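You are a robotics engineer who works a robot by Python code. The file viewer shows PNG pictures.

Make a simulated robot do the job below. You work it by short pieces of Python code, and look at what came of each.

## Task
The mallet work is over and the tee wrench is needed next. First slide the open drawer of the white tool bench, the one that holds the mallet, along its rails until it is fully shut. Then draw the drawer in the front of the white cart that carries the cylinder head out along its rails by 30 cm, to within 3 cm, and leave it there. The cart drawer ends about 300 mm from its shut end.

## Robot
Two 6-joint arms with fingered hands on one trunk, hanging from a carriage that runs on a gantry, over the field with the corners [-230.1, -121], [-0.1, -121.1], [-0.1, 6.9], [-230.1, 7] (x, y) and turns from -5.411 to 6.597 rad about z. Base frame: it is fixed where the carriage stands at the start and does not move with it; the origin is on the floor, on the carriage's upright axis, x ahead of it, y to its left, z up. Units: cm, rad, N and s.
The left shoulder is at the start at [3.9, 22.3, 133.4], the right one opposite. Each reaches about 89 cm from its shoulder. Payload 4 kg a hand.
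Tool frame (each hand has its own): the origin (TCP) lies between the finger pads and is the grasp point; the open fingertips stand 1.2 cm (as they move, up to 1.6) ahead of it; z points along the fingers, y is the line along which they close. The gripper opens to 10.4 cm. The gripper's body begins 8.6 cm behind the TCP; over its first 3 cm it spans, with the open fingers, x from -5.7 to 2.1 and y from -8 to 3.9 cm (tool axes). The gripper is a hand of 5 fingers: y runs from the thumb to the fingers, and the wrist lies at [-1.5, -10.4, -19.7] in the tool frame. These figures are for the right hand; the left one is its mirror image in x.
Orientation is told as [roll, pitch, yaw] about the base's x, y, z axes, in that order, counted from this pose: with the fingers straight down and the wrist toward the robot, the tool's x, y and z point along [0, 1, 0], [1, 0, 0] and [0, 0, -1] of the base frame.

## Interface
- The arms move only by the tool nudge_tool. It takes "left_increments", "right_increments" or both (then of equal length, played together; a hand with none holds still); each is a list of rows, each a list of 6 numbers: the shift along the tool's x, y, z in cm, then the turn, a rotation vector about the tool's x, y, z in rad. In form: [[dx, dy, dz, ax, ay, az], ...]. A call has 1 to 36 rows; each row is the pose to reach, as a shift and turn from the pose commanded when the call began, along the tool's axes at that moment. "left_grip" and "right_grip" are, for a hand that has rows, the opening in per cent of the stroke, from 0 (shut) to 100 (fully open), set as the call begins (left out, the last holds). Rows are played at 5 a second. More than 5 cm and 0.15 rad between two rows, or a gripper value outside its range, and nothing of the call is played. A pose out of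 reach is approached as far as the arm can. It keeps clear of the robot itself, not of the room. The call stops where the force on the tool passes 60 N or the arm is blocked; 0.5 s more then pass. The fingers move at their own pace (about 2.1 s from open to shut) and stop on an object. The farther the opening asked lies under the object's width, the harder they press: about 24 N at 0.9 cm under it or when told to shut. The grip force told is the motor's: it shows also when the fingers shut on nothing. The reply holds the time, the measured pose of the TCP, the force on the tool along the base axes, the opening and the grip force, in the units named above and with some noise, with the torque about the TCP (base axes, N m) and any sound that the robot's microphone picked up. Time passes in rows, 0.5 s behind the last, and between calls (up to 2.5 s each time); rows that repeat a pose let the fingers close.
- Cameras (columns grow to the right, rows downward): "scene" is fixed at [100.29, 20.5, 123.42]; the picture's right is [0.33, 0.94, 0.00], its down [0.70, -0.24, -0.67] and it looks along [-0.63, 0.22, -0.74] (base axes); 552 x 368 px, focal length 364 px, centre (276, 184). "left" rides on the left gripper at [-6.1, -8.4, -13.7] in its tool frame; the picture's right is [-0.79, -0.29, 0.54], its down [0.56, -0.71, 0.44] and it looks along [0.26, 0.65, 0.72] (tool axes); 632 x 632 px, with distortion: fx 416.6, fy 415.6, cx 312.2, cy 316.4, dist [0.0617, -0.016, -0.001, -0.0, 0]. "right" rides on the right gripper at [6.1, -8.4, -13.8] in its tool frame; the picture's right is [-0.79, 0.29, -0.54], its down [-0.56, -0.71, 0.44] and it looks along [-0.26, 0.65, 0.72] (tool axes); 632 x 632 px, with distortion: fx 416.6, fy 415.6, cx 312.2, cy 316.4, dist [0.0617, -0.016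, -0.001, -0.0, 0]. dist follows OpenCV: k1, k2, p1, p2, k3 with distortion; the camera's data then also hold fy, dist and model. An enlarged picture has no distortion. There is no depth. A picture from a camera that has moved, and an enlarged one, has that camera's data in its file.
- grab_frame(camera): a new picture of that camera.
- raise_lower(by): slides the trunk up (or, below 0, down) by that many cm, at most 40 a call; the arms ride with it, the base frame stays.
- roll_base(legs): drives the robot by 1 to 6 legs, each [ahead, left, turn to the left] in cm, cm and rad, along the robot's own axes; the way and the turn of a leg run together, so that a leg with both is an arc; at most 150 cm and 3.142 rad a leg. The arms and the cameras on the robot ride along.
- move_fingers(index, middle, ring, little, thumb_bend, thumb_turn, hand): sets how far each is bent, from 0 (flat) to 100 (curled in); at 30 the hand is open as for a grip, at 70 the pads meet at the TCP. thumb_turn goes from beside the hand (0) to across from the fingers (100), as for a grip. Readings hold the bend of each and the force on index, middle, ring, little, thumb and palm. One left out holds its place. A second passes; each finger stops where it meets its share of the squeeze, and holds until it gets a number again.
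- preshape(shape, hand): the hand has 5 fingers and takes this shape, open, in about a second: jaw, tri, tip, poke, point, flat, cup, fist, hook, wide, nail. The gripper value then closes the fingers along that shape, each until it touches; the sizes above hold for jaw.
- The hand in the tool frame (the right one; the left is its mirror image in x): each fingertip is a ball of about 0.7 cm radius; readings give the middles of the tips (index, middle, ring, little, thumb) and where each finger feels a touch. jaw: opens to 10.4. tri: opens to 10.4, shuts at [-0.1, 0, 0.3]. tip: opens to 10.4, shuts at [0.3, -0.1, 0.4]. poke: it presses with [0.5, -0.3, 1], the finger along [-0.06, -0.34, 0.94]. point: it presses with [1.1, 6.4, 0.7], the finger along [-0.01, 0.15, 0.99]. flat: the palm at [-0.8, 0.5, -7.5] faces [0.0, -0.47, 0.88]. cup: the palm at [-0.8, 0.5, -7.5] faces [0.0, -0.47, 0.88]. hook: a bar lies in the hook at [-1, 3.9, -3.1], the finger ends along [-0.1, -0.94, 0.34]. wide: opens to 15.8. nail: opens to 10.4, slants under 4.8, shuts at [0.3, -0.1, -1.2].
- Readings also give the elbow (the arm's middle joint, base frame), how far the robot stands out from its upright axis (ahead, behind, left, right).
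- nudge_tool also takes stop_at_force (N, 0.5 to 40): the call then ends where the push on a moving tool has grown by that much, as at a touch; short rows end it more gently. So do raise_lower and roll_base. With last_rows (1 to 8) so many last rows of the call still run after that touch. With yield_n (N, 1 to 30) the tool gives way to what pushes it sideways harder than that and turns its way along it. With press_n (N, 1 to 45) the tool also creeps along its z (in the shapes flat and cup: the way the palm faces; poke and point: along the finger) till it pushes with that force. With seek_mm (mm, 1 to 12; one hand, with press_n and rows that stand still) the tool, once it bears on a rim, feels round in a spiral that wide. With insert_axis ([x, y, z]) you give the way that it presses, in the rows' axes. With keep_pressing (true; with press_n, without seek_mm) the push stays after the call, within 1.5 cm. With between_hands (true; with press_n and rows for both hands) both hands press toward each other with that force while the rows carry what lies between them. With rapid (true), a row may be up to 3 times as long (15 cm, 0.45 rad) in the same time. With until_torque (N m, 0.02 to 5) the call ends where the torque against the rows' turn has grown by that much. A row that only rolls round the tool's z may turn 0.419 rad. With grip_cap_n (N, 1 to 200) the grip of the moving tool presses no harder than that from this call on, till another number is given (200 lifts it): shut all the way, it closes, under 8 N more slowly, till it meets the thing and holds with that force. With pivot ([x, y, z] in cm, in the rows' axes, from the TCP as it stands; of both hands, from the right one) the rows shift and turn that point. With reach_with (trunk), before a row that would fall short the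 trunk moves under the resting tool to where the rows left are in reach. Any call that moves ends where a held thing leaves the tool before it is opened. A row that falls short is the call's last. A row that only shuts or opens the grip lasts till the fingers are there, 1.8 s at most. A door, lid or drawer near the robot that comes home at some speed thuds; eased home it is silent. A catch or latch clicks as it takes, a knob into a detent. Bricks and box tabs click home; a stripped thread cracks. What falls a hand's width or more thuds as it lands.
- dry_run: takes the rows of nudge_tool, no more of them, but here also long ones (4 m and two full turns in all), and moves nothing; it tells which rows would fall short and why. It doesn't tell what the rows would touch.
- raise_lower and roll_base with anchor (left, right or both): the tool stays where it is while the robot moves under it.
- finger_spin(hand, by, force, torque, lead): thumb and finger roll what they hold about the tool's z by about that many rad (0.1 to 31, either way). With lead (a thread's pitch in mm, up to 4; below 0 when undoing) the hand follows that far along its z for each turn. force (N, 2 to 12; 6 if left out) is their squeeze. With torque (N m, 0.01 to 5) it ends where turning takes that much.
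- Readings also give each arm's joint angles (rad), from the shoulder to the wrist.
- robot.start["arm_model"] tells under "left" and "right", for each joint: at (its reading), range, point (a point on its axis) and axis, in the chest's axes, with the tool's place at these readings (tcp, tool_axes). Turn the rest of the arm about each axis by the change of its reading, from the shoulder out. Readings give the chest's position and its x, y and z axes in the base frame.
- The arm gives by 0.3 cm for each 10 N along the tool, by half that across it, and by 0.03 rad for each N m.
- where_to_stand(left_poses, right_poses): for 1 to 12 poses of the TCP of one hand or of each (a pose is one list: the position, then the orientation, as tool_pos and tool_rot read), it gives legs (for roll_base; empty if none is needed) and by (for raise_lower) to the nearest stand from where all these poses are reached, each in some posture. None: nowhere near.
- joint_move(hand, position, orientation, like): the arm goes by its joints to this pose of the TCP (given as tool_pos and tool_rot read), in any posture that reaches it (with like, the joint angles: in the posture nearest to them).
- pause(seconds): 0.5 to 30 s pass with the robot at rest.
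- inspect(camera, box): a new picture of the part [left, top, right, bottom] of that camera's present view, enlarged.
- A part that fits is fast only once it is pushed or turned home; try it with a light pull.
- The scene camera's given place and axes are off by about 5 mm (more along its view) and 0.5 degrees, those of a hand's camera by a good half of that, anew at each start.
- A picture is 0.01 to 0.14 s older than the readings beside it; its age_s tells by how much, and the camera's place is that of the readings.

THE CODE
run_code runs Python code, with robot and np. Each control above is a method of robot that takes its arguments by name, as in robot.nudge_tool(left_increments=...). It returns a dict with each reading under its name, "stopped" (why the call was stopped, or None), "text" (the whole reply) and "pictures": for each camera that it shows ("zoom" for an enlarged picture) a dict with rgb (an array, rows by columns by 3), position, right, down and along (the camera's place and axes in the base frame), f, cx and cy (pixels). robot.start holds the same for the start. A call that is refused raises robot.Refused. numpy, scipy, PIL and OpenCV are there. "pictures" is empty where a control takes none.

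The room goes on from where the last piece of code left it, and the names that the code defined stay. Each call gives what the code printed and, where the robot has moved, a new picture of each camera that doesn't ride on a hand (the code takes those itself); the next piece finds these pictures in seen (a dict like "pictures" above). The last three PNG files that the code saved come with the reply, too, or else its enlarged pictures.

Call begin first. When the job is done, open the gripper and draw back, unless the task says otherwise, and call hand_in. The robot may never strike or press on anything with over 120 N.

Request:
begin()

```text
The code runs in /workdir/runs/start0.
time: 0.0
left_tool_pos: [28.28, 35.02, 71.96]
left_tool_rot: [-0.001, 0.0, 0.001]
left_contact_force: [-1.1, 0.1, -0.8]
left_wrist_torque: [-0.01, -0.03, -0.01]
left_width: 10.36
left_grasp_force: 0.1
left_shape: jaw
left_bend: [30.0, 30.0, 30.0, 30.0, 30.0, 98.0]
left_finger forces: [0.1, 0.0, 0.0, 0.0, 0.0, 0.0]
left_fingertips: [[-1.04, 5.84, 0.26], [0.97, 5.9, 0.42], [3.18, 5.92, 0.02], [5.51, 5.51, -1.77], [-0.05, -5.86, 0.16]]
left_joint angles: [-0.557, 0.269, 0.0, 1.817, 0.168, -0.607, 0.113]
left_elbow: [-11.29, 31.49, 103.62]
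right_tool_pos: [62.12, 4.87, 75.77]
right_tool_rot: [0.002, -0.001, 0.0]
right_contact_force: [0.1, 0.0, 0.0]
right_wrist_torque: [0.0, 0.03, -0.01]
right_width: 10.34
right_grasp_force: 0.1
right_shape: jaw
right_bend: [30.0, 30.0, 30.0, 30.0, 30.0, 98.0]
right_finger forces: [0.1, 0.0, 0.0, 0.0, 0.1, 0.1]
right_fingertips: [[1.08, 5.73, 0.3], [-1.06, 5.86, 0.41], [-3.1, 5.91, 0.04], [-5.48, 5.52, -1.78], [0.0, -5.84, 0.22]]
right_joint angles: [0.723, -0.323, 0.0, 0.452, 2.562, 0.614, -2.625]
right_elbow: [27.82, -11.49, 110.9]
trunk travel left (down, up): [-50.7, 29.3]
robot x, y, heading: [0.12, 0.24, -0.001]
stands out: [69.8, 17.6, 41.2, 29.3]
chest position: [-0.08, -0.01, 133.37]
chest axes: [[1.0, 0.0, 0.0], [0.0, 1.0, 0.0], [0.0, 0.0, 1.0]]
at 0 s; pictures: scene
```

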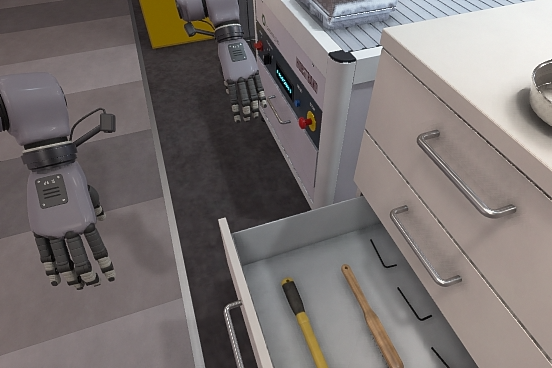

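```python
from PIL import Image
import json
print({k:(v if k not in('pictures','text') else None) for k,v in robot.start.items()})
sc=robot.start['pictures']['scene']
print({k:v for k,v in sc.items() if k!='rgb'})
def save(p,name,scale=1):
    im=Image.fromarray(np.asarray(p['rgb']).astype(np.uint8))
    if scale!=1: im=im.resize((int(im.width*scale),int(im.height*scale)),Image.LANCZOS)
    im.save(name)
L=robot.grab_frame(camera='left')['pictures']['left']
R=robot.grab_frame(camera='right')['pictures']['right']
save(sc,'sc.png',2);save(L,'L.png');save(R,'R.png')
for p in (L,R): print({k:v for k,v in p.items() if k!='rgb'})
```

```text
{'stopped': None, 'text': None, 'time': 0.0, 'left_tool_pos': [28.28, 35.02, 71.96], 'left_tool_rot': [-0.001, 0.0, 0.001], 'left_contact_force': [-1.1, 0.1, -0.8], 'left_wrist_torque': [-0.01, -0.03, -0.01], 'left_width': 10.36, 'left_grasp_force': 0.1, 'left_shape': 'jaw', 'left_bend': [30.0, 30.0, 30.0, 30.0, 30.0, 98.0], 'left_finger forces': [0.1, 0.0, 0.0, 0.0, 0.0, 0.0], 'left_fingertips': [[-1.04, 5.84, 0.26], [0.97, 5.9, 0.42], [3.18, 5.92, 0.02], [5.51, 5.51, -1.77], [-0.05, -5.86, 0.16]], 'left_joint angles': [-0.557, 0.269, 0.0, 1.817, 0.168, -0.607, 0.113], 'left_elbow': [-11.29, 31.49, 103.62], 'right_tool_pos': [62.12, 4.87, 75.77], 'right_tool_rot': [0.002, -0.001, 0.0], 'right_contact_force': [0.1, 0.0, 0.0], 'right_wrist_torque': [0.0, 0.03, -0.01], 'right_width': 10.34, 'right_grasp_force': 0.1, 'right_shape': 'jaw', 'right_bend': [30.0, 30.0, 30.0, 30.0, 30.0, 98.0], 'right_finger forces': [0.1, 0.0, 0.0, 0.0, 0.1, 0.1], 'right_fingertips': [[1.08, 5.73, 0.3], [-1.06, 5.86, 0.41], [-3.1, 5.91, 0.04], [-5.48, 5.52, -1.78], [0.0, -5.84, 0.22]], 'right_joint angles': [0.723, -0.323, 0.0, 0.452, 2.562, 0.614, -2.625], 'right_elbow':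 [27.82, -11.49, 110.9], 'trunk travel left (down, up)': [-50.7, 29.3], 'robot x, y, heading': [0.12, 0.24, -0.001], 'stands out': [69.8, 17.6, 41.2, 29.3], 'chest position': [-0.08, -0.01, 133.37], 'chest axes': [[1.0, 0.0, 0.0], [0.0, 1.0, 0.0], [0.0, 0.0, 1.0]], 'pictures': None, 'arm_model': {'left': {'at': [-0.55728, 0.26791, 0.0, 1.81671, 0.16668, -0.6079, 0.11345], 'range': [[-1.15192, 2.96706], [-0.40143, 2.56563], [0.0, 0.0], [0.03491, 2.51327], [-2.86234, 2.86234], [-2.00713, 2.00713], [-3.00197, 3.00197]], 'point': [[4.0, 15.23, 0.0], [4.0, 22.3, 0.0], [-1.27, 25.03, -8.45], [-10.98, 31.41, -29.76], [-2.49, 31.55, -35.66], [17.97, 36.41, -41.82], [21.28, 36.41, -46.21]], 'axis': [[0.0, -1.0, 0.0], [0.8487, 0.0, -0.5289], [0.0, 0.0, 0.0], [-0.14, -0.9643, -0.2247], [-0.9473, 0.0645, 0.3137], [-0.0903, -0.9936, -0.0685], [-0.6022, -0.0003, 0.7984]], 'slides': [False, False, False, False, False, False, False], 'tcp': [28.42, 34.92, -61.54], 'tool_axes': [[-0.0002, 1.0, 0.0002], [1.0, 0.0002, 0.0004], [0.0004, 0.0002, -1.0]]}, 'right': {'at': [0.72239, -0.32323, 0.0, 0.45221, 2.56127, 0.61383, -2.62428], 'range': [[-1.15192, 2.96706], [-0.40143, 2.56563], [0.0, 0.0], [0.03491, 2.51327], [-2.86234, 2.86234], [-2.00713, 2.00713], [-3.00197, 3.00197]], 'point': [[4.0, -15.24, 0.0], [4.0, -22.3, 0.0], [10.47, -19.02, -7.34], [27.85, -11.37, -22.48], [35.45, -8.13, -28.69], [51.7, 3.31, -37.92], [55.02, 3.32, -42.31]], 'axis': [[0.0, -1.0, 0.0], [-0.7502, 0.0, -0.6612], [0.0, 0.0, 0.0], [0.21, -0.9482, -0.2383], [0.8918, 0.2857, -0.3509], [-0.3953, 0.8691, -0.2972], [0.6023, 0.001, -0.7983]], 'slides': [False, False, False, False, False, False, False], 'tcp': [62.16, 4.83, -57.63], 'tool_axes': [[-0.0006, 1.0, 0.0007], [1.0, 0.0006, 0.0006], [0.0006, 0.0007, -1.0]]}}}
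{'position': array([100.29,  20.5 , 123.42]), 'right': array([0.3275, 0.9449, 0.    ]), 'down': array([ 0.7014, -0.2431, -0.67  ]), 'along': array([-0.6331,  0.2194, -0.7423]), 'f': 364.2, 'cx': 276.0, 'cy': 184.0, 'age_s': 0.064}
{'position': array([20.01, 28.9 , 85.75]), 'right': array([-0.2881, -0.7882, -0.5439]), 'down': array([-0.7058,  0.5586, -0.4356]), 'along': array([ 0.6472,  0.2583, -0.7173]), 'f': 416.6, 'cx': 312.2, 'cy': 316.4, 'fy': 415.6, 'dist': array([ 0.0617, -0.016 , -0.001 , -0.    ,  0.    ]), 'model': 'radial', 'age_s': 0.056}
{'position': array([53.75, 11.03, 89.54]), 'right': array([ 0.2874, -0.7893,  0.5426]), 'down': array([-0.7054, -0.5577, -0.4375]), 'along': array([ 0.6479, -0.2569, -0.717 ]), 'f': 416.6, 'cx': 312.2, 'cy': 316.4, 'fy': 415.6, 'dist': array([ 0.0617, -0.016 , -0.001 , -0.    ,  0.    ]), 'model': 'radial', 'age_s': 0.026}
at 0 s; pictures: sc.png, L.png, R.png
```

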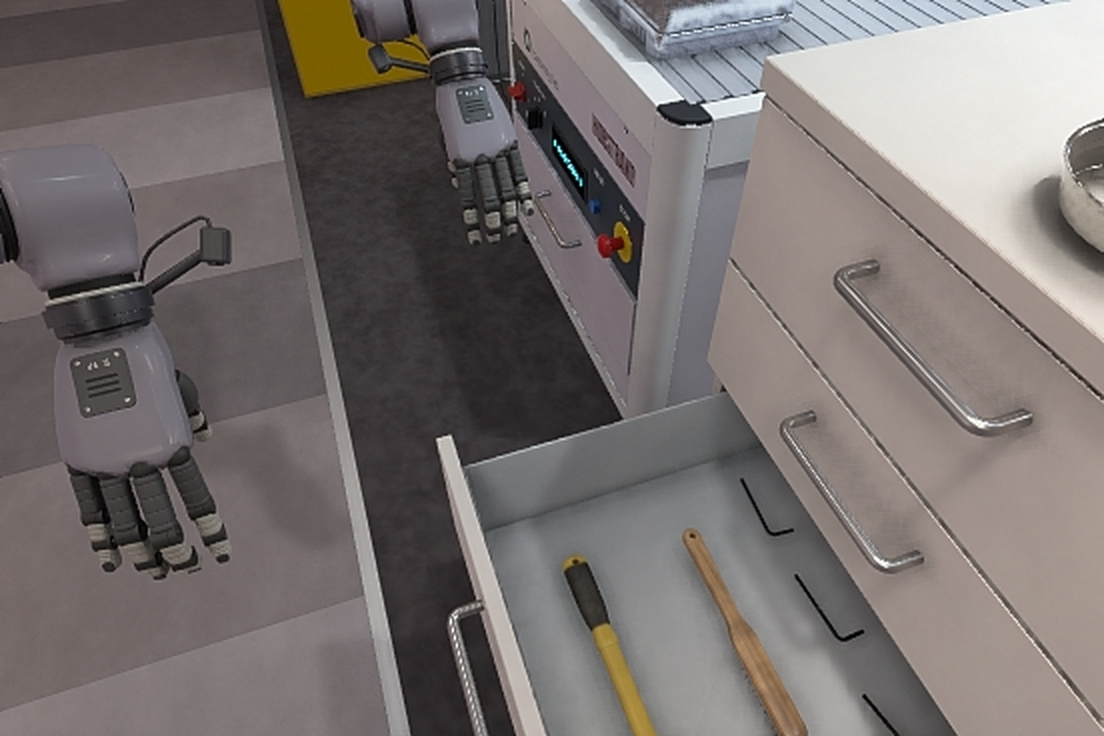

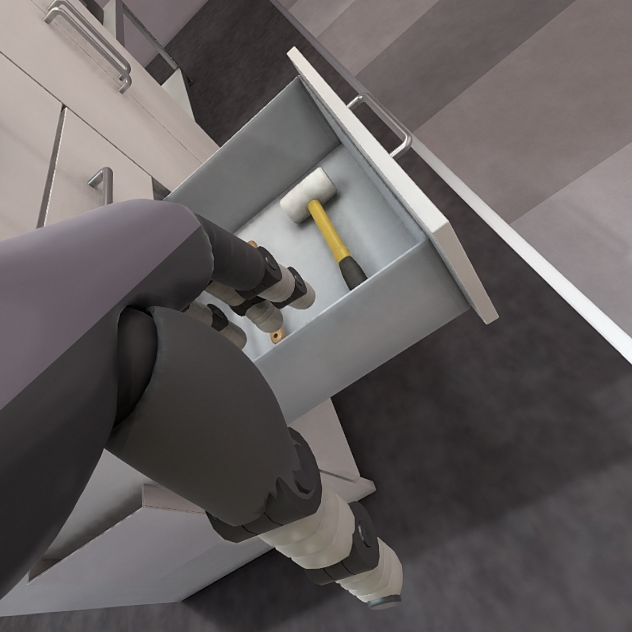

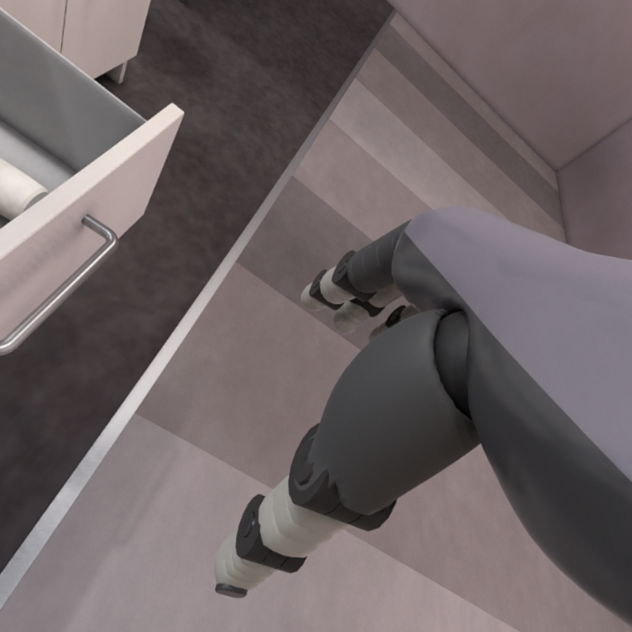

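```python
import cv2
from scipy.spatial.transform import Rotation as Rot
np.set_printoptions(precision=2,suppress=True)
def ray(p,u,v):
    fx=p['f'];fy=p.get('fy',fx)
    if 'dist' in p and p['dist'] is not None:
        K=np.array([[fx,0,p['cx']],[0,fy,p['cy']],[0,0,1.]])
        x,y=cv2.undistortPoints(np.array([[[u,v]]],float),K,np.array(p['dist'],float))[0,0]
    else: x=(u-p['cx'])/fx;y=(v-p['cy'])/fy
    d=np.array(p['along'])+x*np.array(p['right'])+y*np.array(p['down'])
    return np.array(p['position'],float),d/np.linalg.norm(d)
def tri(*obs):
    A=np.zeros((3,3));b=np.zeros(3);rs=[]
    for p,u,v in obs:
        o,d=ray(p,u,v);M=np.eye(3)-np.outer(d,d);A+=M;b+=M@o;rs.append((o,M))
    X=np.linalg.solve(A,b)
    return X,np.array([np.linalg.norm(M@(X-o)) for o,M in rs])
def onplane(p,u,v,ax,val):
    o,d=ray(p,u,v);return o+d*(val-o[ax])/d[ax]
def proj(p,X):
    X=np.array(X,float)-p['position']
    c=np.array([X@p['right'],X@p['down'],X@p['along']])
    fx=p['f'];fy=p.get('fy',fx)
    K=np.array([[fx,0,p['cx']],[0,fy,p['cy']],[0,0,1.]])
    return cv2.projectPoints(c[None],np.zeros(3),np.zeros(3),K,np.array(p.get('dist',np.zeros(5)),float))[0][0,0]
L0,R0=L,R
print('near top outer corner',tri((sc,437/2,437/2),(L,447,222)))
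print('near top inner corner',tri((sc,451/2,435/2),(L,432,233)))
print('far top outer',tri((R,184,112),(L,295,47)))
print('far top inner',tri((R,171,104),(L,287,54)))
print('handle near att',tri((sc,483/2,604/2),(L,392,156)))
print('handle near bend',tri((sc,452/2,615/2),(L,410,140),(R,3,349)))
print('handle far att',tri((R,86,219),(L,349,106)))
print('handle far bend',tri((R,113,238),(L,364,95)))
z=robot.inspect(camera='scene',box=[230,0,380,150])['pictures']['zoom'];save(z,'z1.png')
z1=z
z=robot.inspect(camera='scene',box=[200,120,552,368])['pictures']['zoom'];save(z,'z2.png')
z2=z
print(z1['rgb'].shape,z2['rgb'].shape)
```

```text
near top outer corner (array([47.72, 24.38, 54.94]), array([0.13, 0.13]))
near top inner corner (array([47.84, 25.98, 54.77]), array([0.15, 0.15]))
far top outer (array([100.39,  24.12,  55.07]), array([0.22, 0.22]))
far top inner (array([100.  ,  25.76,  55.2 ]), array([0.36, 0.36]))
handle near att (array([66.89, 23.83, 50.22]), array([0.58, 0.58]))
handle near bend (array([67.06, 20.61, 50.19]), array([0.44, 0.19, 0.26]))
handle far att (array([81.54, 23.34, 51.18]), array([0.04, 0.04]))
handle far bend (array([81.86, 20.62, 50.66]), array([0.07, 0.07]))
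(368, 552, 3) (368, 552, 3)
at 0 s; pictures: z1.png, z2.png
```

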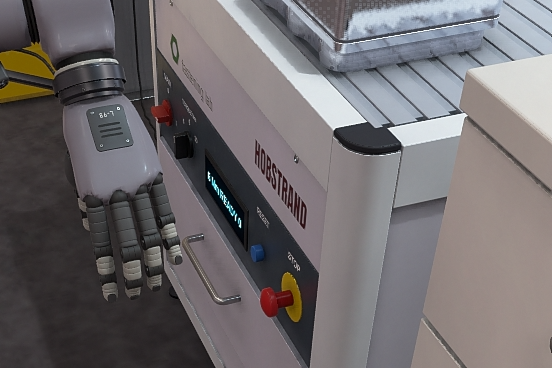

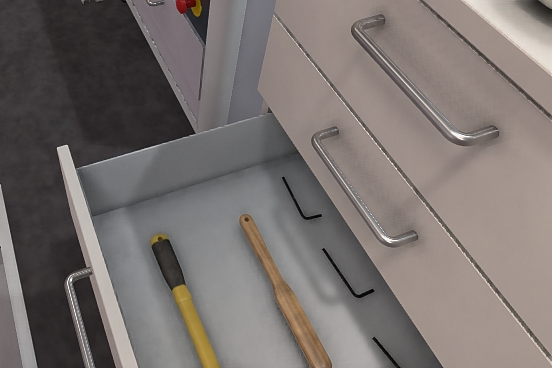

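```python
for n,(u,v) in dict(d2_bottom=(709,362),d2_top=(729,261),d1_top=(766,95),top_low=(761,88),top=(765,57),drawer_side_in=(724,393)).items():
    print(n,onplane(sc,u/2,v/2,0,47.7))
print('front bottom', onplane(L0,498,317,0,47.7), onplane(L0,485,324,0,47.7))
print('R bottom far', onplane(R0,144,213,1,24.2))
for y in (56,58,60):
    print(y,[onplane(sc,u/2,v/2,1,y) for u,v in [(875,266),(1027,417),(812,416),(918,558)]])
# L: bench 
for uv in [(152,177),(143,484),(143,506),(30,568),(183,602),(331,398),(359,478)]:
    print(uv,onplane(L0,*uv,0,47.7),onplane(L0,*uv,1,58),onplane(L0,*uv,2,0))
# cart
for y in (45,48,50,52,55):
    print(y,[onplane(sc,u/2,v/2,1,y) for u,v in [(548,193),(579,243),(655,108),(622,418),(514,45)]])
```

```text
d2_bottom [47.7  59.84 55.24]
d2_top [47.7  59.33 71.85]
d1_top [47.7  59.17 91.12]
top_low [47.7  58.47 91.9 ]
top [47.7  58.18 94.75]
drawer_side_in [47.7  63.44 47.72]
front bottom [47.7  24.19 34.65] [47.7  25.94 34.84]
R bottom far [101.6  24.2  33.6]
56 [array([69.35, 56.  , 89.19]), array([84.15, 56.  , 89.3 ]), array([69.43, 56.  , 71.78]), array([84.22, 56.  , 71.81])]
58 [array([67.61, 58.  , 87.26]), array([83.25, 58.  , 87.38]), array([67.69, 58.  , 68.87]), array([83.31, 58.  , 68.9 ])]
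60 [array([65.86, 60.  , 85.33]), array([82.34, 60.  , 85.46]), array([65.95, 60.  , 65.96]), array([82.41, 60.  , 65.99])]
(152, 177) [47.7  39.32 75.47] [97.31 58.   57.04] [250.87 115.81   0.  ]
(143, 484) [47.7  74.53 47.1 ] [37.67 58.   61.11] [ 81.45 130.16   0.  ]
(143, 506) [47.7  79.99 42.54] [35.78 58.   61.14] [ 74.96 130.29   0.  ]
(30, 568) [ 47.7  100.93  45.37] [31.2  58.   69.44] [ 78.81 181.85   0.  ]
(183, 602) [ 47.7  120.99  -3.64] [28.76 58.   57.5 ] [ 46.57 117.24   0.  ]
(331, 398) [47.7  47.45 39.56] [63.44 58.   13.31] [71.42 63.35  0.  ]
(359, 478) [47.7  60.06  9.38] [45.87 58.   14.43] [51.1  63.89  0.  ]
45 [array([28.09, 45.  , 71.18]), array([38.96, 45.  , 71.52]), array([53.65, 45.  , 95.39]), array([54.09, 45.  , 57.62]), array([15.55, 45.  , 84.17])]
48 [array([19.25, 48.  , 64.78]), array([31.45, 48.  , 65.17]), array([47.94, 48.  , 91.96]), array([48.43, 48.  , 49.56]), array([ 5.17, 48.  , 79.37])]
50 [array([13.35, 50.  , 60.51]), array([26.44, 50.  , 60.93]), array([44.14, 50.  , 89.67]), array([44.66, 50.  , 44.19]), array([-1.74, 50.  , 76.16])]
52 [array([ 7.46, 52.  , 56.25]), array([21.44, 52.  , 56.69]), array([40.33, 52.  , 87.38]), array([40.89, 52.  , 38.82]), array([-8.66, 52.  , 72.96])]
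55 [array([-1.38, 55.  , 49.85]), array([13.93, 55.  , 50.34]), array([34.62, 55.  , 83.95]), array([35.23, 55.  , 30.76]), array([-19.04,  55.  ,  68.15])]
at 0 s; pictures: none, as the robot has not moved
```

```python
RZ=np.array([[0,1,0],[1,0,0],[0,0,-1.]]).T
def rpy2R(r): return Rot.from_euler('xyz',r).as_matrix()@RZ
def R2rpy(R): return Rot.from_matrix(R@RZ.T).as_euler('xyz')
S=dict(robot.start)
def upd(r):
    global S
    S={**S,**{k:v for k,v in r.items() if k not in('pictures',)}}
    return r
def pose(h): return np.array(S[h+'_tool_pos'],float),rpy2R(S[h+'_tool_rot'])
def rows_to(h,P,R=None,step=3.0,astep=0.1,minrows=1):
    p0,R0_=pose(h)
    if R is None: R=R0_
    dp=R0_.T@(np.array(P,float)-p0); rv=Rot.from_matrix(R0_.T@R).as_rotvec()
    n=max(minrows,int(np.ceil(np.linalg.norm(dp)/step)),int(np.ceil(np.linalg.norm(rv)/astep)))
    return [list(map(float,np.r_[dp,rv]*(i+1)/n)) for i in range(n)]
def brief(r,h=None):
    print('t',r.get('time'),'stopped:',r.get('stopped'))
    for hh in ([h] if h else ['left','right']):
        print(' ',hh,r[hh+'_tool_pos'],r[hh+'_tool_rot'],'F',r[hh+'_contact_force'],'w',r[hh+'_width'],'q',r[hh+'_joint angles'],'elb',r[hh+'_elbow'])
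    print('  base',r.get('robot x, y, heading'),'chest',r.get('chest position'),'out',r.get('stands out'))
    known=set(robot.start.keys())
    for l in r['text'].split('\n'):
        if l.split(':')[0] not in known and 'finger' not in l.split(':')[0]: print('  >',l)
def move(h,P,R=None,step=3.0,astep=0.1,minrows=1,**kw):
    rows=rows_to(h,P,R,step,astep,minrows)
    assert len(rows)<=36,len(rows)
    r=upd(robot.nudge_tool(**{h+'_increments':rows},**kw));brief(r,h);return r
def dry(h,P,R=None,step=3.0,astep=0.1):
    r=robot.dry_run(**{h+'_increments':rows_to(h,P,R,step,astep)});print(r['text']);return r
def grab(c,name=None,scale=1):
    p=robot.grab_frame(camera=c)['pictures'][c]
    if name: save(p,name,scale)
    return p
dry('right',[50,-15,85],rpy2R([0,-0.4,-1.2]))
```

```text
right hand would fall short: row 1, 2, 3, 4, 5, 6, 7, 8, 9, 10, 11, 12, 13 (row 1: the arm would meet the robot's body; short by 1.6 cm and 0.087 rad; no clear posture reaches the last pose from here; with reach_with the robot looks for a place from which the rows are in reach)
right fingertips at the last pose, as now bent (base frame): [[53.0, -19.7, 87.0], [51.1, -20.6, 87.0], [49.1, -21.2, 87.4], [46.5, -21.1, 88.9], [48.0, -10.0, 82.6]]
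at 0 s; pictures: scene
```

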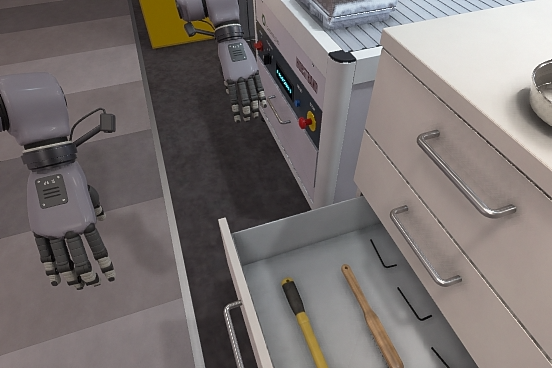

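```python
from scipy.optimize import least_squares
AM=robot.start['arm_model']
def fk_chest(h,q,pts=False):
    m=AM[h];Rr=np.eye(3);t=np.zeros(3);P=[]
    for i in range(7):
        a=np.array(m['axis'][i]);p=np.array(m['point'][i])
        P.append(Rr@p+t)
        if np.linalg.norm(a)<.5: continue
        Ri=Rot.from_rotvec(a/np.linalg.norm(a)*(q[i]-m['at'][i])).as_matrix()
        t=t+Rr@(p-Ri@p);Rr=Rr@Ri
    T=Rr@np.array(m['tcp'])+t;Rt=Rr@np.array(m['tool_axes']).T
    return (T,Rt,np.array(P)) if pts else (T,Rt)
def chest(stand=None):
    if stand is None: return np.array(S['chest position']),np.array(S['chest axes']).T
    x,y,hd,z=stand;return np.array([x,y,z]),Rot.from_euler('z',hd).as_matrix()
def fk(h,q,stand=None):
    c,C=chest(stand);T,Rt,P=fk_chest(h,q,True);return c+C@T,C@Rt,c+P@C.T
IDX=[0,1,3,4,5,6]
def ik(h,P,R,q0,stand=None):
    c,C=chest(stand);Pc=C.T@(np.array(P,float)-c);Rc=C.T@R
    rg=np.array(AM[h]['range'])[IDX]
    def full(x): q=np.zeros(7);q[IDX]=x;return q
    def f(x):
        T,Rt=fk_chest(h,full(x));return np.r_[T-Pc,20*Rot.from_matrix(Rc.T@Rt).as_rotvec()]
    x0=np.clip(np.array(q0)[IDX],rg[:,0]+1e-3,rg[:,1]-1e-3)
    s=least_squares(f,x0,bounds=(rg[:,0],rg[:,1]),max_nfev=60)
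    return full(s.x),np.linalg.norm(s.fun)
def allik(h,P,R,stand=None,n=14):
    rg=np.array(AM[h]['range']);out=[];rs=np.random.RandomState(0)
    for k in range(n):
        q0=rs.uniform(rg[:,0],rg[:,1]) if k else S[h+'_joint angles']
        q,e=ik(h,P,R,q0,stand)
        if e<0.1 and not any(np.abs(q-o).max()<.05 for o in out): out.append(q)
    return out
for h in('left','right'): print(fk(h,S[h+'_joint angles']))
for q in allik('right',*pose('right')): print(q)
for q in allik('right',[35,-35,80],rpy2R([0,0,-0.5])): print('b',q)
for q in allik('right',[28,-35,72],rpy2R([0,0,0])): print('c',q)
```

```text
(array([28.39, 34.93, 71.86]), array([[ 0.,  1.,  0.],
       [ 1., -0.,  0.],
       [ 0.,  0., -1.]]), array([[  3.92,  15.22, 133.37],
       [  3.92,  22.29, 133.37],
       [ -1.35,  25.03, 124.92],
       [-11.05,  31.44, 103.61],
       [ -2.55,  31.58,  97.72],
       [ 17.91,  36.43,  91.57],
       [ 21.23,  36.43,  87.18]]))
(array([62.11,  4.81, 75.76]), array([[-0.,  1.,  0.],
       [ 1.,  0.,  0.],
       [ 0.,  0., -1.]]), array([[  3.92, -15.25, 133.37],
       [  3.92, -22.31, 133.37],
       [ 10.39, -19.03, 126.03],
       [ 27.79, -11.39, 110.9 ],
       [ 35.39,  -8.15, 104.7 ],
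       [ 51.64,   3.29,  95.47],
       [ 54.96,   3.3 ,  91.08]]))
[ 0.73 -0.32  0.    0.44  2.56  0.61 -2.62]
b [-0.38  0.12  0.    1.95 -0.26 -1.03  0.65]
c [-0.56  0.64  0.    1.68 -2.64  0.46 -2.99]
c [-0.57  0.27  0.    1.83  0.17 -0.61  0.12]
at 0 s; pictures: none, as the robot has not moved
```

```python
def path(h,P,R,stand=None,n=8,q0=None,start=None):
    p0,R0_=pose(h) if start is None else start
    q=np.array(S[h+'_joint angles'] if q0 is None else q0);rv=Rot.from_matrix(R0_.T@R).as_rotvec()
    for i in range(1,n+1):
        q,e=ik(h,p0+(np.array(P)-p0)*i/n,R0_@Rot.from_rotvec(rv*i/n).as_matrix(),q,stand)
        print(i,q,round(e,2))
    return q
path('left',[30,25,80],rpy2R([0,-0.2,-1.4]),n=5)
robot.dry_run(left_increments=rows_to('left',[30,25,80],rpy2R([0,-0.2,-1.4])))['text']
print(robot.dry_run(left_increments=rows_to('left',[30,25,80],rpy2R([0,-0.2,-1.4])))['text'])
print(robot.dry_run(right_increments=rows_to('right',[55,-15,80],rpy2R([0,0,-0.6])))['text'])
path('right',[55,-15,80],rpy2R([0,0,-0.6]),n=5)
```

```text
1 [-0.57  0.36  0.    1.91  0.51 -0.65 -0.27] 0.0
2 [-0.56  0.45  0.    1.96  0.81 -0.73 -0.6 ] 0.0
3 [-0.51  0.52  0.    1.97  1.06 -0.87 -0.89] 0.0
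4 [-0.42  0.54  0.    1.97  1.22 -1.07 -1.13] 0.0
5 [-0.31  0.51  0.    1.95  1.3  -1.32 -1.32] 0.0
every row is in reach
left fingertips at the last pose, as now bent (base frame): [[30.0, 19.0, 80.8], [32.0, 19.3, 80.7], [34.1, 19.7, 81.1], [36.3, 20.9, 82.8], [29.1, 30.5, 78.6]]
right hand would fall short: row 1, 2, 3, 4, 5, 6, 7, 8 (row 1: the arm would meet the robot's body; short by 1.9 cm and 0.052 rad; another posture of the arm reaches the last pose; with reach_with the robot looks for a place from which the rows are in reach)
right fingertips at the last pose, as now bent (base frame): [[60.4, -17.4, 79.8], [59.3, -19.2, 79.7], [58.1, -20.9, 80.1], [56.4, -22.7, 81.9], [50.1, -11.7, 79.9]]
1 [ 0.5  -0.31  0.    0.87  2.6   0.8  -2.69] 0.0
2 [ 0.39 -0.28  0.    1.09  2.6   0.91 -2.67] 0.0
3 [ 0.32 -0.25  0.    1.25  2.6   1.   -2.61] 0.0
4 [ 0.26 -0.21  0.    1.38  2.6   1.09 -2.55] 0.0
5 [ 0.22 -0.15  0.    1.48  2.61  1.18 -2.48] 0.0
at 0 s; pictures: scene
```

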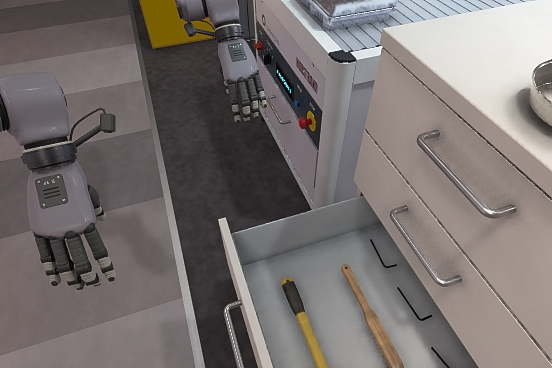

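```python
move('left',[30,25,80],rpy2R([0,-0.2,-1.4]))
L1=grab('left','L.png')
print(L1['position'],L1['along'])
```

```text
t 3.5 stopped: None
  left [30.03, 24.81, 80.02] [0.003, -0.198, -1.404] F [0.1, -0.7, 0.2] w 10.36 q [-0.312, 0.503, 0.0, 1.946, 1.285, -1.328, -1.321] elb [-2.58, 38.95, 103.85]
  base [0.12, 0.24, -0.001] chest [-0.07, -0.02, 133.37] out [69.8, 9.4, 45.9, 29.3]
  > left joints allow a turn about the tool's z of: [0.873, -1.92]
[22.31 34.57 91.7 ] [ 0.38 -0.72 -0.58]
at 4 s; pictures: scene, L.png
```

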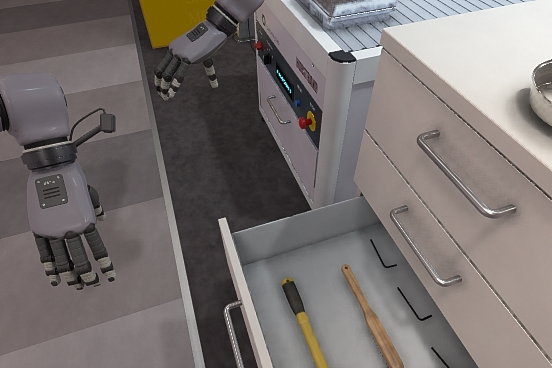

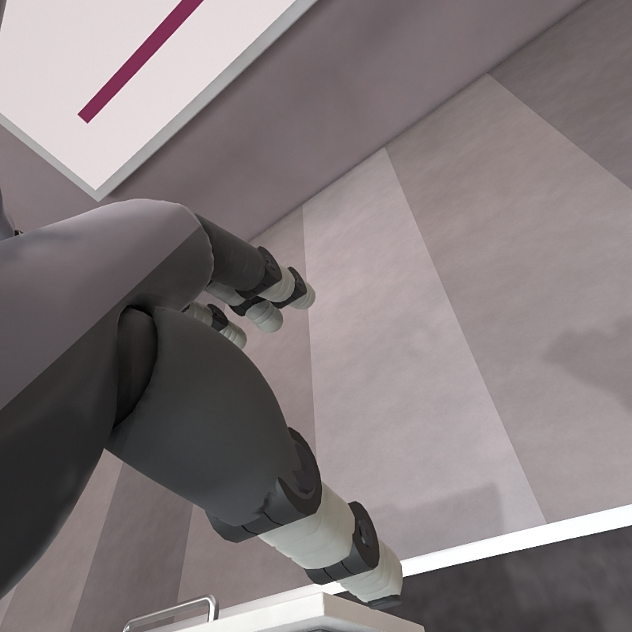

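```python
for uv in [(490,72),(387,147),(303,205),(590,0),(545,520),(410,565),(630,510)]:
    print(uv,onplane(L1,*uv,2,0))
print(onplane(R0,555,170,2,0),onplane(R0,393,8,2,0))
print(proj(L1,[47.7,24.2,55]),proj(L1,[67,20.6,50.5]))
```

```text
(490, 72) [ -15.84 -166.87    0.  ]
(387, 147) [  34.37 -165.35    0.  ]
(303, 205) [  84.76 -166.33    0.  ]
(590, 0) [ -54.91 -167.24    0.  ]
(545, 520) [34.96  5.78  0.  ]
(410, 565) [63.02  7.77  0.  ]
(630, 510) [21.88  7.25  0.  ]
[ 419.06 -167.31    0.  ] [414.57   9.78   0.  ]
[320.8  592.37] [209.44 597.85]
at 4 s; pictures: none, as the robot has not moved
```

```python
move('left',[30,28,80],rpy2R([0,0,0]))
q,e=ik('right',[30,-28,80],rpy2R([0,0,0]),[-0.57,0.27,0,1.83,0.17,-0.61,0.12]);print(q,e)
try:
    r=upd(robot.joint_move(hand='right',position=[30,-28,80],orientation=[0,0,0],like=[float(a) for a in q]));brief(r)
except robot.Refused as ex: print('refused',ex)
```

```text
t 7.0 stopped: None
  left [29.9, 27.94, 80.06] [-0.005, -0.002, 0.006] F [0.5, -0.5, 0.0] w 10.37 q [-0.553, 0.045, 0.0, 2.126, 0.019, -0.927, 0.04] elb [-11.68, 23.78, 102.73]
  base [0.12, 0.24, -0.001] chest [-0.1, -0.02, 133.37] out [69.7, 17.6, 34.3, 29.3]
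  > left joints allow a turn about the tool's z of: [2.094, -0.524]
[-0.55  0.04  0.    2.13  0.02 -0.93  0.03] 1.302008888555415e-13
t 10.8 stopped: None
  left [30.01, 28.08, 79.96] [-0.002, 0.0, 0.005] F [-0.4, 0.2, 0.0] w 10.37 q [-0.55, 0.047, 0.0, 2.121, 0.019, -0.927, 0.037] elb [-11.51, 24.29, 102.59]
  right [30.09, -27.96, 80.08] [-0.001, 0.002, -0.006] F [-0.4, 0.0, 0.5] w 10.4 q [-0.55, 0.044, 0.0, 2.126, 0.016, -0.93, 0.035] elb [-11.56, -23.7, 102.59]
  base [0.12, 0.24, -0.001] chest [-0.07, 0.01, 133.39] out [37.7, 17.5, 34.4, 34.3]
at 11 s; pictures: scene
```

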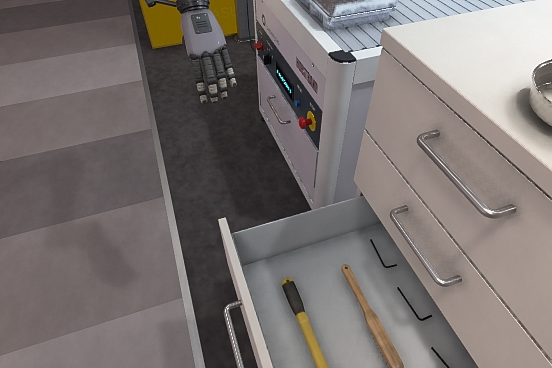

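```python
r=upd(robot.roll_base(legs=[[-3,-35,0],[0,0,1.57]]));brief(r)
L2=grab('left','L.png');R2=grab('right','R.png')
```

```text
t 16.7 stopped: None
  left [-30.66, -4.27, 79.94] [-0.004, -0.002, 1.561] F [0.6, -0.2, 0.5] w 10.37 q [-0.552, 0.047, 0.0, 2.124, 0.021, -0.925, 0.038] elb [-27.17, -45.73, 102.53]
  right [25.24, -4.95, 80.0] [-0.002, 0.001, 1.554] F [-0.5, -0.4, 0.3] w 10.4 q [-0.55, 0.042, 0.0, 2.124, 0.014, -0.93, 0.033] elb [20.64, -46.55, 102.5]
  base [-3.12, -34.91, 1.558] chest [-2.99, -34.73, 133.41] out [37.7, 17.6, 34.3, 34.3]
at 17 s; pictures: scene, L.png, R.png
```

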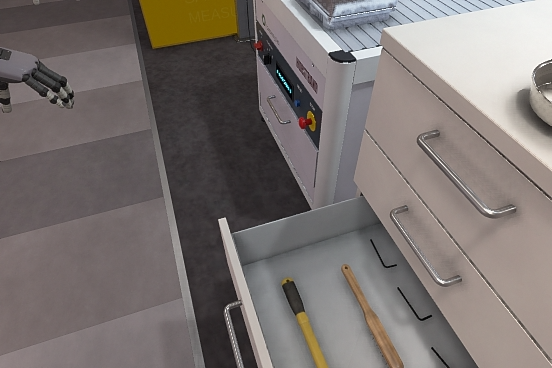

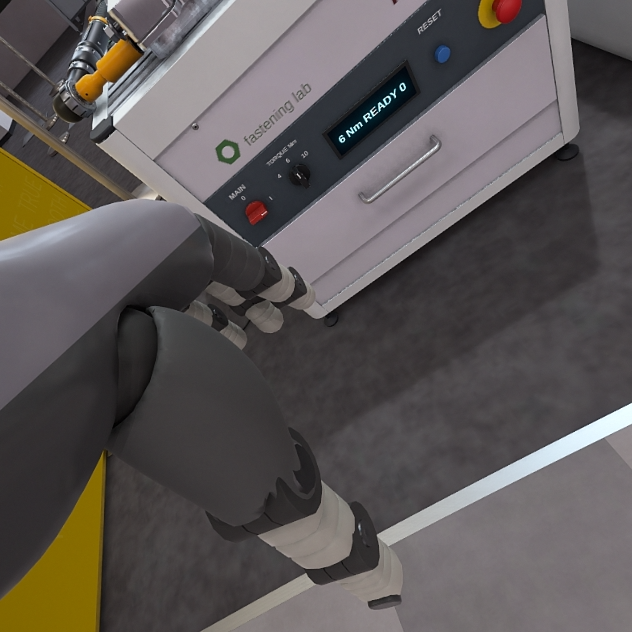

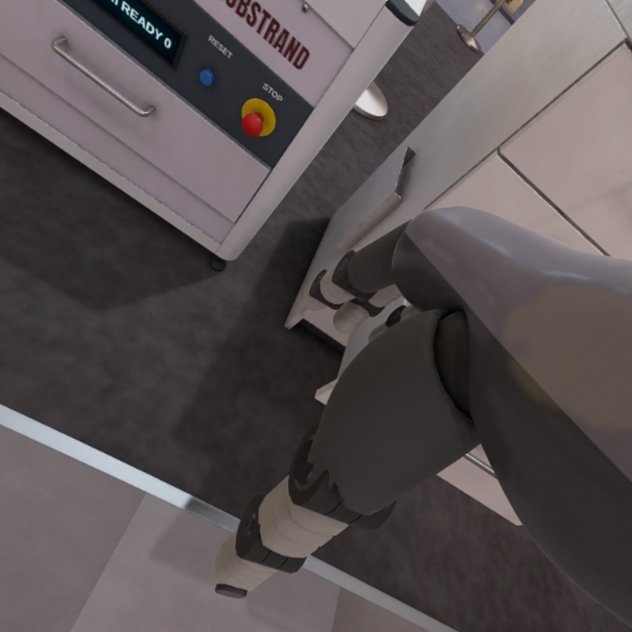

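```python
def zoom(c,box,name=None):
    p=robot.inspect(camera=c,box=box)['pictures']['zoom']
    if name: save(p,name)
    return p
zl=zoom('left',[340,110,460,230],'z1.png');zr=zoom('right',[40,20,170,150],'z2.png');zs=zoom('scene',[255,85,315,135],'z3.png')
print('la',tri((L2,361,196),(R2,63,40),(sc,274,96.5)))
print('ra',tri((L2,433,138),(R2,153,109),(sc,289.5,121.5)))
print('stop',tri((L2,510,8),(R2,250,126),(sc,301,122)))
print('drawer top right',tri((L2,546,13),(R2,272,169),(sc,318.5,150)))
print('drawer bottom right',tri((L2,557,88),(R2,235,223)))
print('foot right',tri((L2,567,153),(R2,217,263)))
```

```text
la (array([-24.22,  62.68,  33.1 ]), array([0.04, 0.21, 0.21]))
ra (array([-5.97, 62.79, 33.25]), array([0.12, 0.3 , 0.27]))
stop (array([11.82, 59.67, 46.88]), array([0.32, 0.63, 0.48]))
drawer top right (array([19.3 , 63.37, 39.46]), array([0.4 , 0.34, 0.63]))
drawer bottom right (array([19.17, 61.35, 23.38]), array([1.04, 1.04]))
foot right (array([21.37, 65.45,  1.41]), array([0.08, 0.08]))
at 17 s; pictures: z1.png, z2.png, z3.png
```

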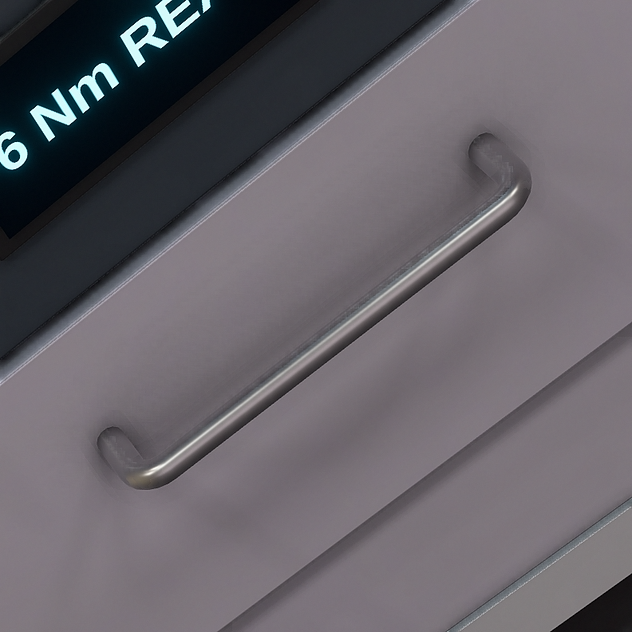

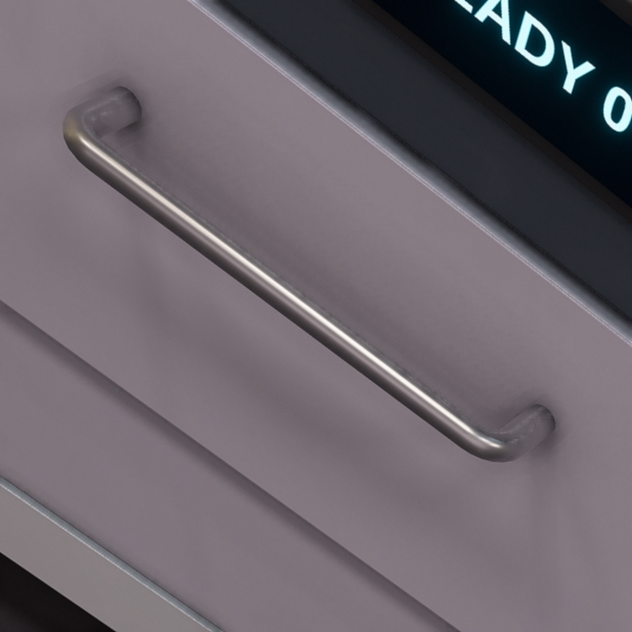

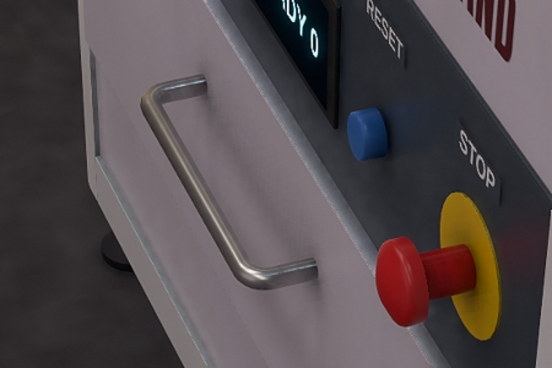

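```python
print('la',tri((zl,110,440),(zr,127,103),(zs,205,86)))
print('ra',tri((zl,482,147),(zr,541,420),(zs,316,270)))
print('lb',tri((zl,140,477),(zr,77,135),(zs,152,100)))
print('rb',tri((zl,519,190),(zr,490,449),(zs,253,277)))
zl0,zr0,zs0=zl,zr,zs
# plan for push
for stand in [(-1,0,0.9,88),(-1,5,0.9,88),(-1,5,1.1,88),(-1,5,0.7,88),(-1,5,0.7,95)]:
  for yaw in (1.57,1.2,):
    for pit in (-0.8,):
      print(stand,yaw,pit)
      for y in (18,40,60):
        print('   ',y,allik('right',[62,y,46],rpy2R([0,pit,yaw]),stand,n=6))
```

```text
la (array([-24.18,  63.23,  33.  ]), array([0.12, 0.23, 0.17]))
ra (array([-6.03, 63.18, 33.09]), array([0.22, 0.38, 0.24]))
lb (array([-24.02,  60.  ,  32.95]), array([0.19, 0.26, 0.08]))
rb (array([-6.34, 59.66, 33.2 ]), array([0.2 , 0.39, 0.33]))
(-1, 0, 0.9, 88) 1.57 -0.8
    18 [array([ 0.04,  0.77,  0.  ,  1.39,  2.26, -0.79, -1.58]), array([ 0.08,  0.58,  0.  ,  1.04, -0.84,  0.97,  1.22])]
    40 [array([ 0.58,  0.29,  0.  ,  0.94,  1.67, -0.84, -1.49]), array([ 0.66,  0.23,  0.  ,  0.42, -1.16,  0.93,  1.07])]
    60 []
(-1, 0, 0.9, 88) 1.2 -0.8
    18 [array([-0.17,  0.72,  0.  ,  1.73,  1.9 , -0.21, -1.21]), array([-0.13,  0.52,  0.  ,  1.38, -0.68,  0.42,  1.13])]
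    40 [array([ 0.37,  0.14,  0.  ,  1.3 ,  1.12, -0.41, -0.99]), array([ 0.41,  0.14,  0.  ,  0.88, -1.1 ,  0.41,  1.16])]
    60 []
(-1, 5, 0.9, 88) 1.57 -0.8
    18 [array([-0.07,  0.89,  0.  ,  1.38,  2.49, -0.82, -1.72]), array([-0.04,  0.67,  0.  ,  1.09, -0.71,  0.99,  1.16])]
    40 [array([ 0.44,  0.38,  0.  ,  1.13,  1.72, -0.84, -1.42]), array([ 0.49,  0.31,  0.  ,  0.66, -1.15,  0.93,  1.19])]
    60 []
(-1, 5, 0.9, 88) 1.2 -0.8
    18 [array([-0.26,  0.61,  0.  ,  1.46, -0.42,  0.42,  0.97])]
    40 [array([ 0.24,  0.23,  0.  ,  1.45,  1.14, -0.41, -0.92]), array([ 0.28,  0.22,  0.  ,  1.04, -1.12,  0.42,  1.26])]
    60 []
(-1, 5, 1.1, 88) 1.57 -0.8
    18 [array([-0.47,  0.89,  0.  ,  1.3 , -0.08,  0.84,  0.81])]
    40 [array([ 0.17,  0.67,  0.  ,  1.31,  2.06, -0.64, -1.46]), array([ 0.22,  0.51,  0.  ,  0.92, -0.87,  0.8 ,  1.21])]
    60 []
(-1, 5, 1.1, 88) 1.2 -0.8
    18 [array([-0.74,  1.03,  0.  ,  1.82,  1.2 ,  0.49, -0.27]), array([-0.67,  1.15,  0.  ,  1.45, -2.32, -0.62, -2.82])]
    40 [array([ 0.02,  0.45,  0.  ,  1.59,  0.98, -0.18, -0.53]), array([ 0.05,  0.41,  0.  ,  1.26, -0.71,  0.25,  1.09])]
    60 [array([ 0.64,  0.19,  0.  ,  0.88,  1.37, -0.23, -1.24]), array([ 0.72,  0.12,  0.  ,  0.43, -0.55,  0.36,  0.58])]
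(-1, 5, 0.7, 88) 1.57 -0.8
    18 [array([ 0.23,  0.58,  0.  ,  1.31,  1.98, -1.02, -1.48]), array([ 0.28,  0.46,  0.  ,  0.88, -1.09,  1.15,  1.25])]
    40 [array([ 0.7 ,  0.14,  0.  ,  0.79,  1.58, -0.97, -1.58]), array([ 0.83,  0.11,  0.  ,  0.15, -1.25,  1.03,  0.95])]
    60 []
(-1, 5, 0.7, 88) 1.2 -0.8
    18 [array([-0.  ,  0.53,  0.  ,  1.66,  1.69, -0.5 , -1.17]), array([ 0.04,  0.41,  0.  ,  1.25, -1.01,  0.63,  1.31])]
    40 [array([ 0.43,  0.01,  0.  ,  1.24,  1.17, -0.55, -1.17]), array([ 0.47,  0.02,  0.  ,  0.79, -1.27,  0.54,  1.18])]
    60 []
(-1, 5, 0.7, 95) 1.57 -0.8
    18 [array([ 0.35,  0.49,  0.  ,  0.95,  2.  , -1.14, -1.75]), array([ 0.42,  0.39,  0.  ,  0.47, -1.08,  1.27,  0.97])]
    40 []
    60 []
(-1, 5, 0.7, 95) 1.2 -0.8
    18 [array([ 0.07,  0.47,  0.  ,  1.37,  1.98, -0.59, -1.58]), array([ 0.11,  0.33,  0.  ,  0.98, -0.88,  0.74,  1.03])]
    40 [array([ 0.53,  0.06,  0.  ,  0.86,  1.68, -0.54, -1.71]), array([ 0.62, -0.02,  0.  ,  0.34, -0.86,  0.66,  0.67])]
    60 []
at 17 s; pictures: none, as the robot has not moved
```

```python
res=[]
for hd in (0.8,1.0,1.2):
 for cz in (86,92):
  for yaw in (1.0,1.25):
   for pit in (-0.5,-0.7):
    stand=(-1,5,hd,cz);q=np.array([-0.3,0.5,0,1.8,1.0,-0.6,-0.8]);Q=[];ok=True
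    for y in (17,28,39,50,61):
        q,e=ik('right',[58,y,49],rpy2R([0,pit,yaw]),q,stand);Q.append(q);ok&=e<.1
    Q=np.array(Q)
    if ok: print(hd,cz,yaw,pit,'q2',Q[:,1].min().round(2),'q4',Q[:,3].min().round(2),'q5',Q[:,4],'q6',Q[:,5])
```

```text
0.8 86 1.25 -0.7 q2 -0.18 q4 0.51 q5 [1.25 0.94 0.75 0.66 1.02] q6 [-0.3  -0.64 -0.72 -0.61 -0.31]
1.0 92 1.25 -0.5 q2 -0.04 q4 0.66 q5 [0.39 0.72 0.6  0.49 0.53] q6 [-0.05 -0.51 -0.68 -0.64 -0.39]
at 17 s; pictures: none, as the robot has not moved
```

```python
def sweep(h,pts,R,stand,q):
    Q=[];ok=True
    for P in pts:
        q,e=ik(h,P,R,q,stand);Q.append(q);ok&=e<.1
    return ok,np.array(Q)
for hd in (0.8,0.95,1.1):
 for cz in (85,90):
  for yaw in (1.1,1.3):
   for pit in (-0.45,-0.6):
    stand=(-1,5,hd,cz)
    ok,Q=sweep('right',[[58,y,49] for y in (40,45,50,55,61)],rpy2R([0,pit,yaw]),stand,np.array([0.2,0.2,0,1.4,.7,-0.7,-0.8]))
    ok2,Q2=sweep('right',[[58,y,49] for y in (40,34,28,22,17)],rpy2R([0,pit,yaw]),stand,Q[0])
    print(hd,cz,yaw,pit,ok,ok2,Q2[-1],Q[0],Q[-1])
```

```text
0.8 85 1.1 -0.45 True True [-0.2   0.63  0.    2.11  0.61 -0.71  0.02] [ 0.37 -0.1   0.    1.62  0.24 -0.94 -0.35] [ 1.12 -0.28  0.    0.17 -0.08 -0.22 -0.05]
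0.8 85 1.1 -0.6 True True [-0.27  0.63  0.    2.08  0.62 -0.47 -0.01] [ 0.3  -0.08  0.    1.65  0.34 -0.77 -0.42] [ 0.93 -0.28  0.    0.48  0.06 -0.2  -0.24]
0.8 85 1.3 -0.45 False True [-0.18  0.78  0.    2.06  1.01 -0.66 -0.25] [ 0.41  0.    0.    1.6   0.52 -1.03 -0.53] [ 1.14 -0.22  0.    0.26  0.58 -0.41 -0.76]
0.8 85 1.3 -0.6 True True [-0.25  0.82  0.    2.04  1.17 -0.43 -0.4 ] [ 0.35  0.04  0.    1.62  0.67 -0.87 -0.61] [ 1.02 -0.19  0.    0.45  0.81 -0.4  -0.97]
0.8 90 1.1 -0.45 False True [-0.2   0.53  0.    2.    0.65 -0.65 -0.14] [ 0.34 -0.09  0.    1.51  0.28 -0.81 -0.4 ] [ 1.05 -0.27  0.    0.19  0.04 -0.14 -0.19]
0.8 90 1.1 -0.6 False True [-0.26  0.54  0.    1.97  0.75 -0.42 -0.24] [ 0.28 -0.07  0.    1.53  0.42 -0.64 -0.5 ] [ 1.06 -0.22  0.    0.22  1.01 -0.07 -1.14]
0.8 90 1.3 -0.45 False True [-0.17  0.67  0.    1.95  1.06 -0.66 -0.44] [ 0.39  0.01  0.    1.48  0.58 -0.91 -0.62] [ 1.07 -0.21  0.    0.27  0.68 -0.33 -0.89]
0.8 90 1.3 -0.6 False True [-0.22  0.72  0.    1.92  1.31 -0.46 -0.66] [ 0.33  0.04  0.    1.5   0.76 -0.77 -0.74] [ 1.03 -0.17  0.    0.32  1.1  -0.31 -1.29]
0.95 85 1.1 -0.45 True True [-0.63  1.09  0.    2.   -0.28 -0.25  1.27] [ 0.25  0.1   0.    1.76  0.26 -0.92 -0.15] [ 0.82 -0.15  0.    0.81 -0.03 -0.54 -0.08]
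0.95 85 1.1 -0.6 True False [-0.57  0.95  0.    1.91 -0.62 -0.16  1.49] [ 0.18  0.12  0.    1.77  0.31 -0.71 -0.18] [ 0.74 -0.15  0.    0.87  0.02 -0.37 -0.14]
0.95 85 1.3 -0.45 True False [-0.64  1.18  0.    1.91 -0.21  0.    1.2 ] [ 0.28  0.22  0.    1.74  0.57 -0.96 -0.34] [ 0.86 -0.09  0.    0.81  0.39 -0.64 -0.5 ]
0.95 85 1.3 -0.6 True False [-0.58  1.03  0.    1.89  0.05  0.09  0.81] [ 0.21  0.25  0.    1.75  0.68 -0.77 -0.41] [ 0.78 -0.07  0.    0.9   0.56 -0.53 -0.64]
0.95 90 1.1 -0.45 True True [-0.5   0.8   0.    1.99  0.25 -0.32  0.5 ] [ 0.22  0.1   0.    1.65  0.28 -0.78 -0.19] [ 0.86 -0.14  0.    0.57 -0.02 -0.34 -0.08]
0.95 90 1.1 -0.6 True False [-0.51  0.74  0.    1.84 -0.22 -0.05  0.9 ] [ 0.16  0.11  0.    1.65  0.36 -0.58 -0.26] [ 0.78 -0.14  0.    0.64  0.08 -0.19 -0.19]
0.95 90 1.3 -0.45 True True [-0.52  0.98  0.    1.99  0.81 -0.22  0.03] [ 0.25  0.2   0.    1.63  0.61 -0.85 -0.44] [ 0.92 -0.07  0.    0.56  0.55 -0.47 -0.67]
0.95 90 1.3 -0.6 True True [-0.55  0.98  0.    1.97  1.1  -0.02 -0.27] [ 0.19  0.23  0.    1.64  0.76 -0.66 -0.54] [ 0.83 -0.05  0.    0.68  0.8  -0.4  -0.9 ]
1.1 85 1.1 -0.45 True False [-1.04  1.47  0.    1.87 -1.17 -0.72  2.55] [ 0.09  0.35  0.    1.87  0.25 -0.85  0.14] [ 0.67  0.    0.    1.07  0.   -0.65 -0.  ]
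1.1 85 1.1 -0.6 True False [-1.13  1.53  0.    1.79 -1.39 -0.92  2.83] [ 0.01  0.35  0.    1.85  0.2  -0.61  0.17] [ 0.6   0.    0.    1.1   0.   -0.46 -0.  ]
1.1 85 1.3 -0.45 True False [-1.05  1.58  0.    1.7  -1.6  -0.69  3.  ] [ 0.09  0.48  0.    1.86  0.59 -0.82 -0.08] [ 0.7   0.08  0.    1.08  0.38 -0.72 -0.35]
1.1 85 1.3 -0.6 True False [-1.14  1.6   0.    2.01  1.68  0.94 -0.43] [ 0.01  0.49  0.    1.85  0.62 -0.59 -0.11] [ 0.62  0.09  0.    1.14  0.5  -0.57 -0.44]
1.1 90 1.1 -0.45 True False [-1.08  1.52  0.    1.75 -1.35 -0.64  2.82] [ 0.06  0.31  0.    1.75  0.24 -0.71  0.08] [ 0.67  0.    0.    0.91  0.   -0.49 -0.  ]
1.1 90 1.1 -0.6 True True [-0.99  1.38  0.    1.71 -1.58 -0.65  2.91] [-0.    0.3   0.    1.72  0.21 -0.47  0.1 ] [ 0.61  0.    0.    0.93  0.01 -0.29 -0.  ]
1.1 90 1.3 -0.45 True False [-0.72  1.09  0.    1.76  0.26  0.16  0.71] [ 0.07  0.43  0.    1.74  0.61 -0.71 -0.19] [ 0.7   0.08  0.    0.93  0.46 -0.59 -0.45]
1.1 90 1.3 -0.6 True False [-1.15  1.61  0.    1.99  1.73  0.85 -0.46] [ 0.01  0.44  0.    1.73  0.71 -0.5  -0.27] [ 0.63  0.09  0.    0.99  0.65 -0.45 -0.61]
at 17 s; pictures: none, as the robot has not moved
```

```python
print('yellow',onplane(sc,305/2,96/2,2,0),onplane(sc,470/2,72/2,2,0),onplane(L2,104,452,2,0),onplane(L2,98,630,2,0))
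def local(P):
    c,C=chest();return c+C@np.array(P,float)
hd=S['robot x, y, heading'][2]
P=local([19,30,-50]);dry('left',P,rpy2R([0,0.15,hd]))
path('left',P,rpy2R([0,0.15,hd]),n=3)
```

```text
yellow [-152.03   17.93    0.  ] [-150.47   76.12    0.  ] [-153.35   77.05    0.  ] [-152.44   21.94    0.  ]
every row is in reach
left fingertips at the last pose, as now bent (base frame): [[-31.6, -9.7, 82.3], [-33.7, -9.6, 82.2], [-35.8, -9.5, 82.6], [-38.2, -9.6, 84.4], [-32.8, -21.2, 84.2]]
1 [-0.65  0.09  0.    2.22  0.04 -0.97  0.07] 0.0
2 [-0.75  0.15  0.    2.3   0.05 -1.    0.12] 0.0
3 [-0.87  0.21  0.    2.37  0.05 -1.01  0.18] 0.0
at 17 s; pictures: scene
```

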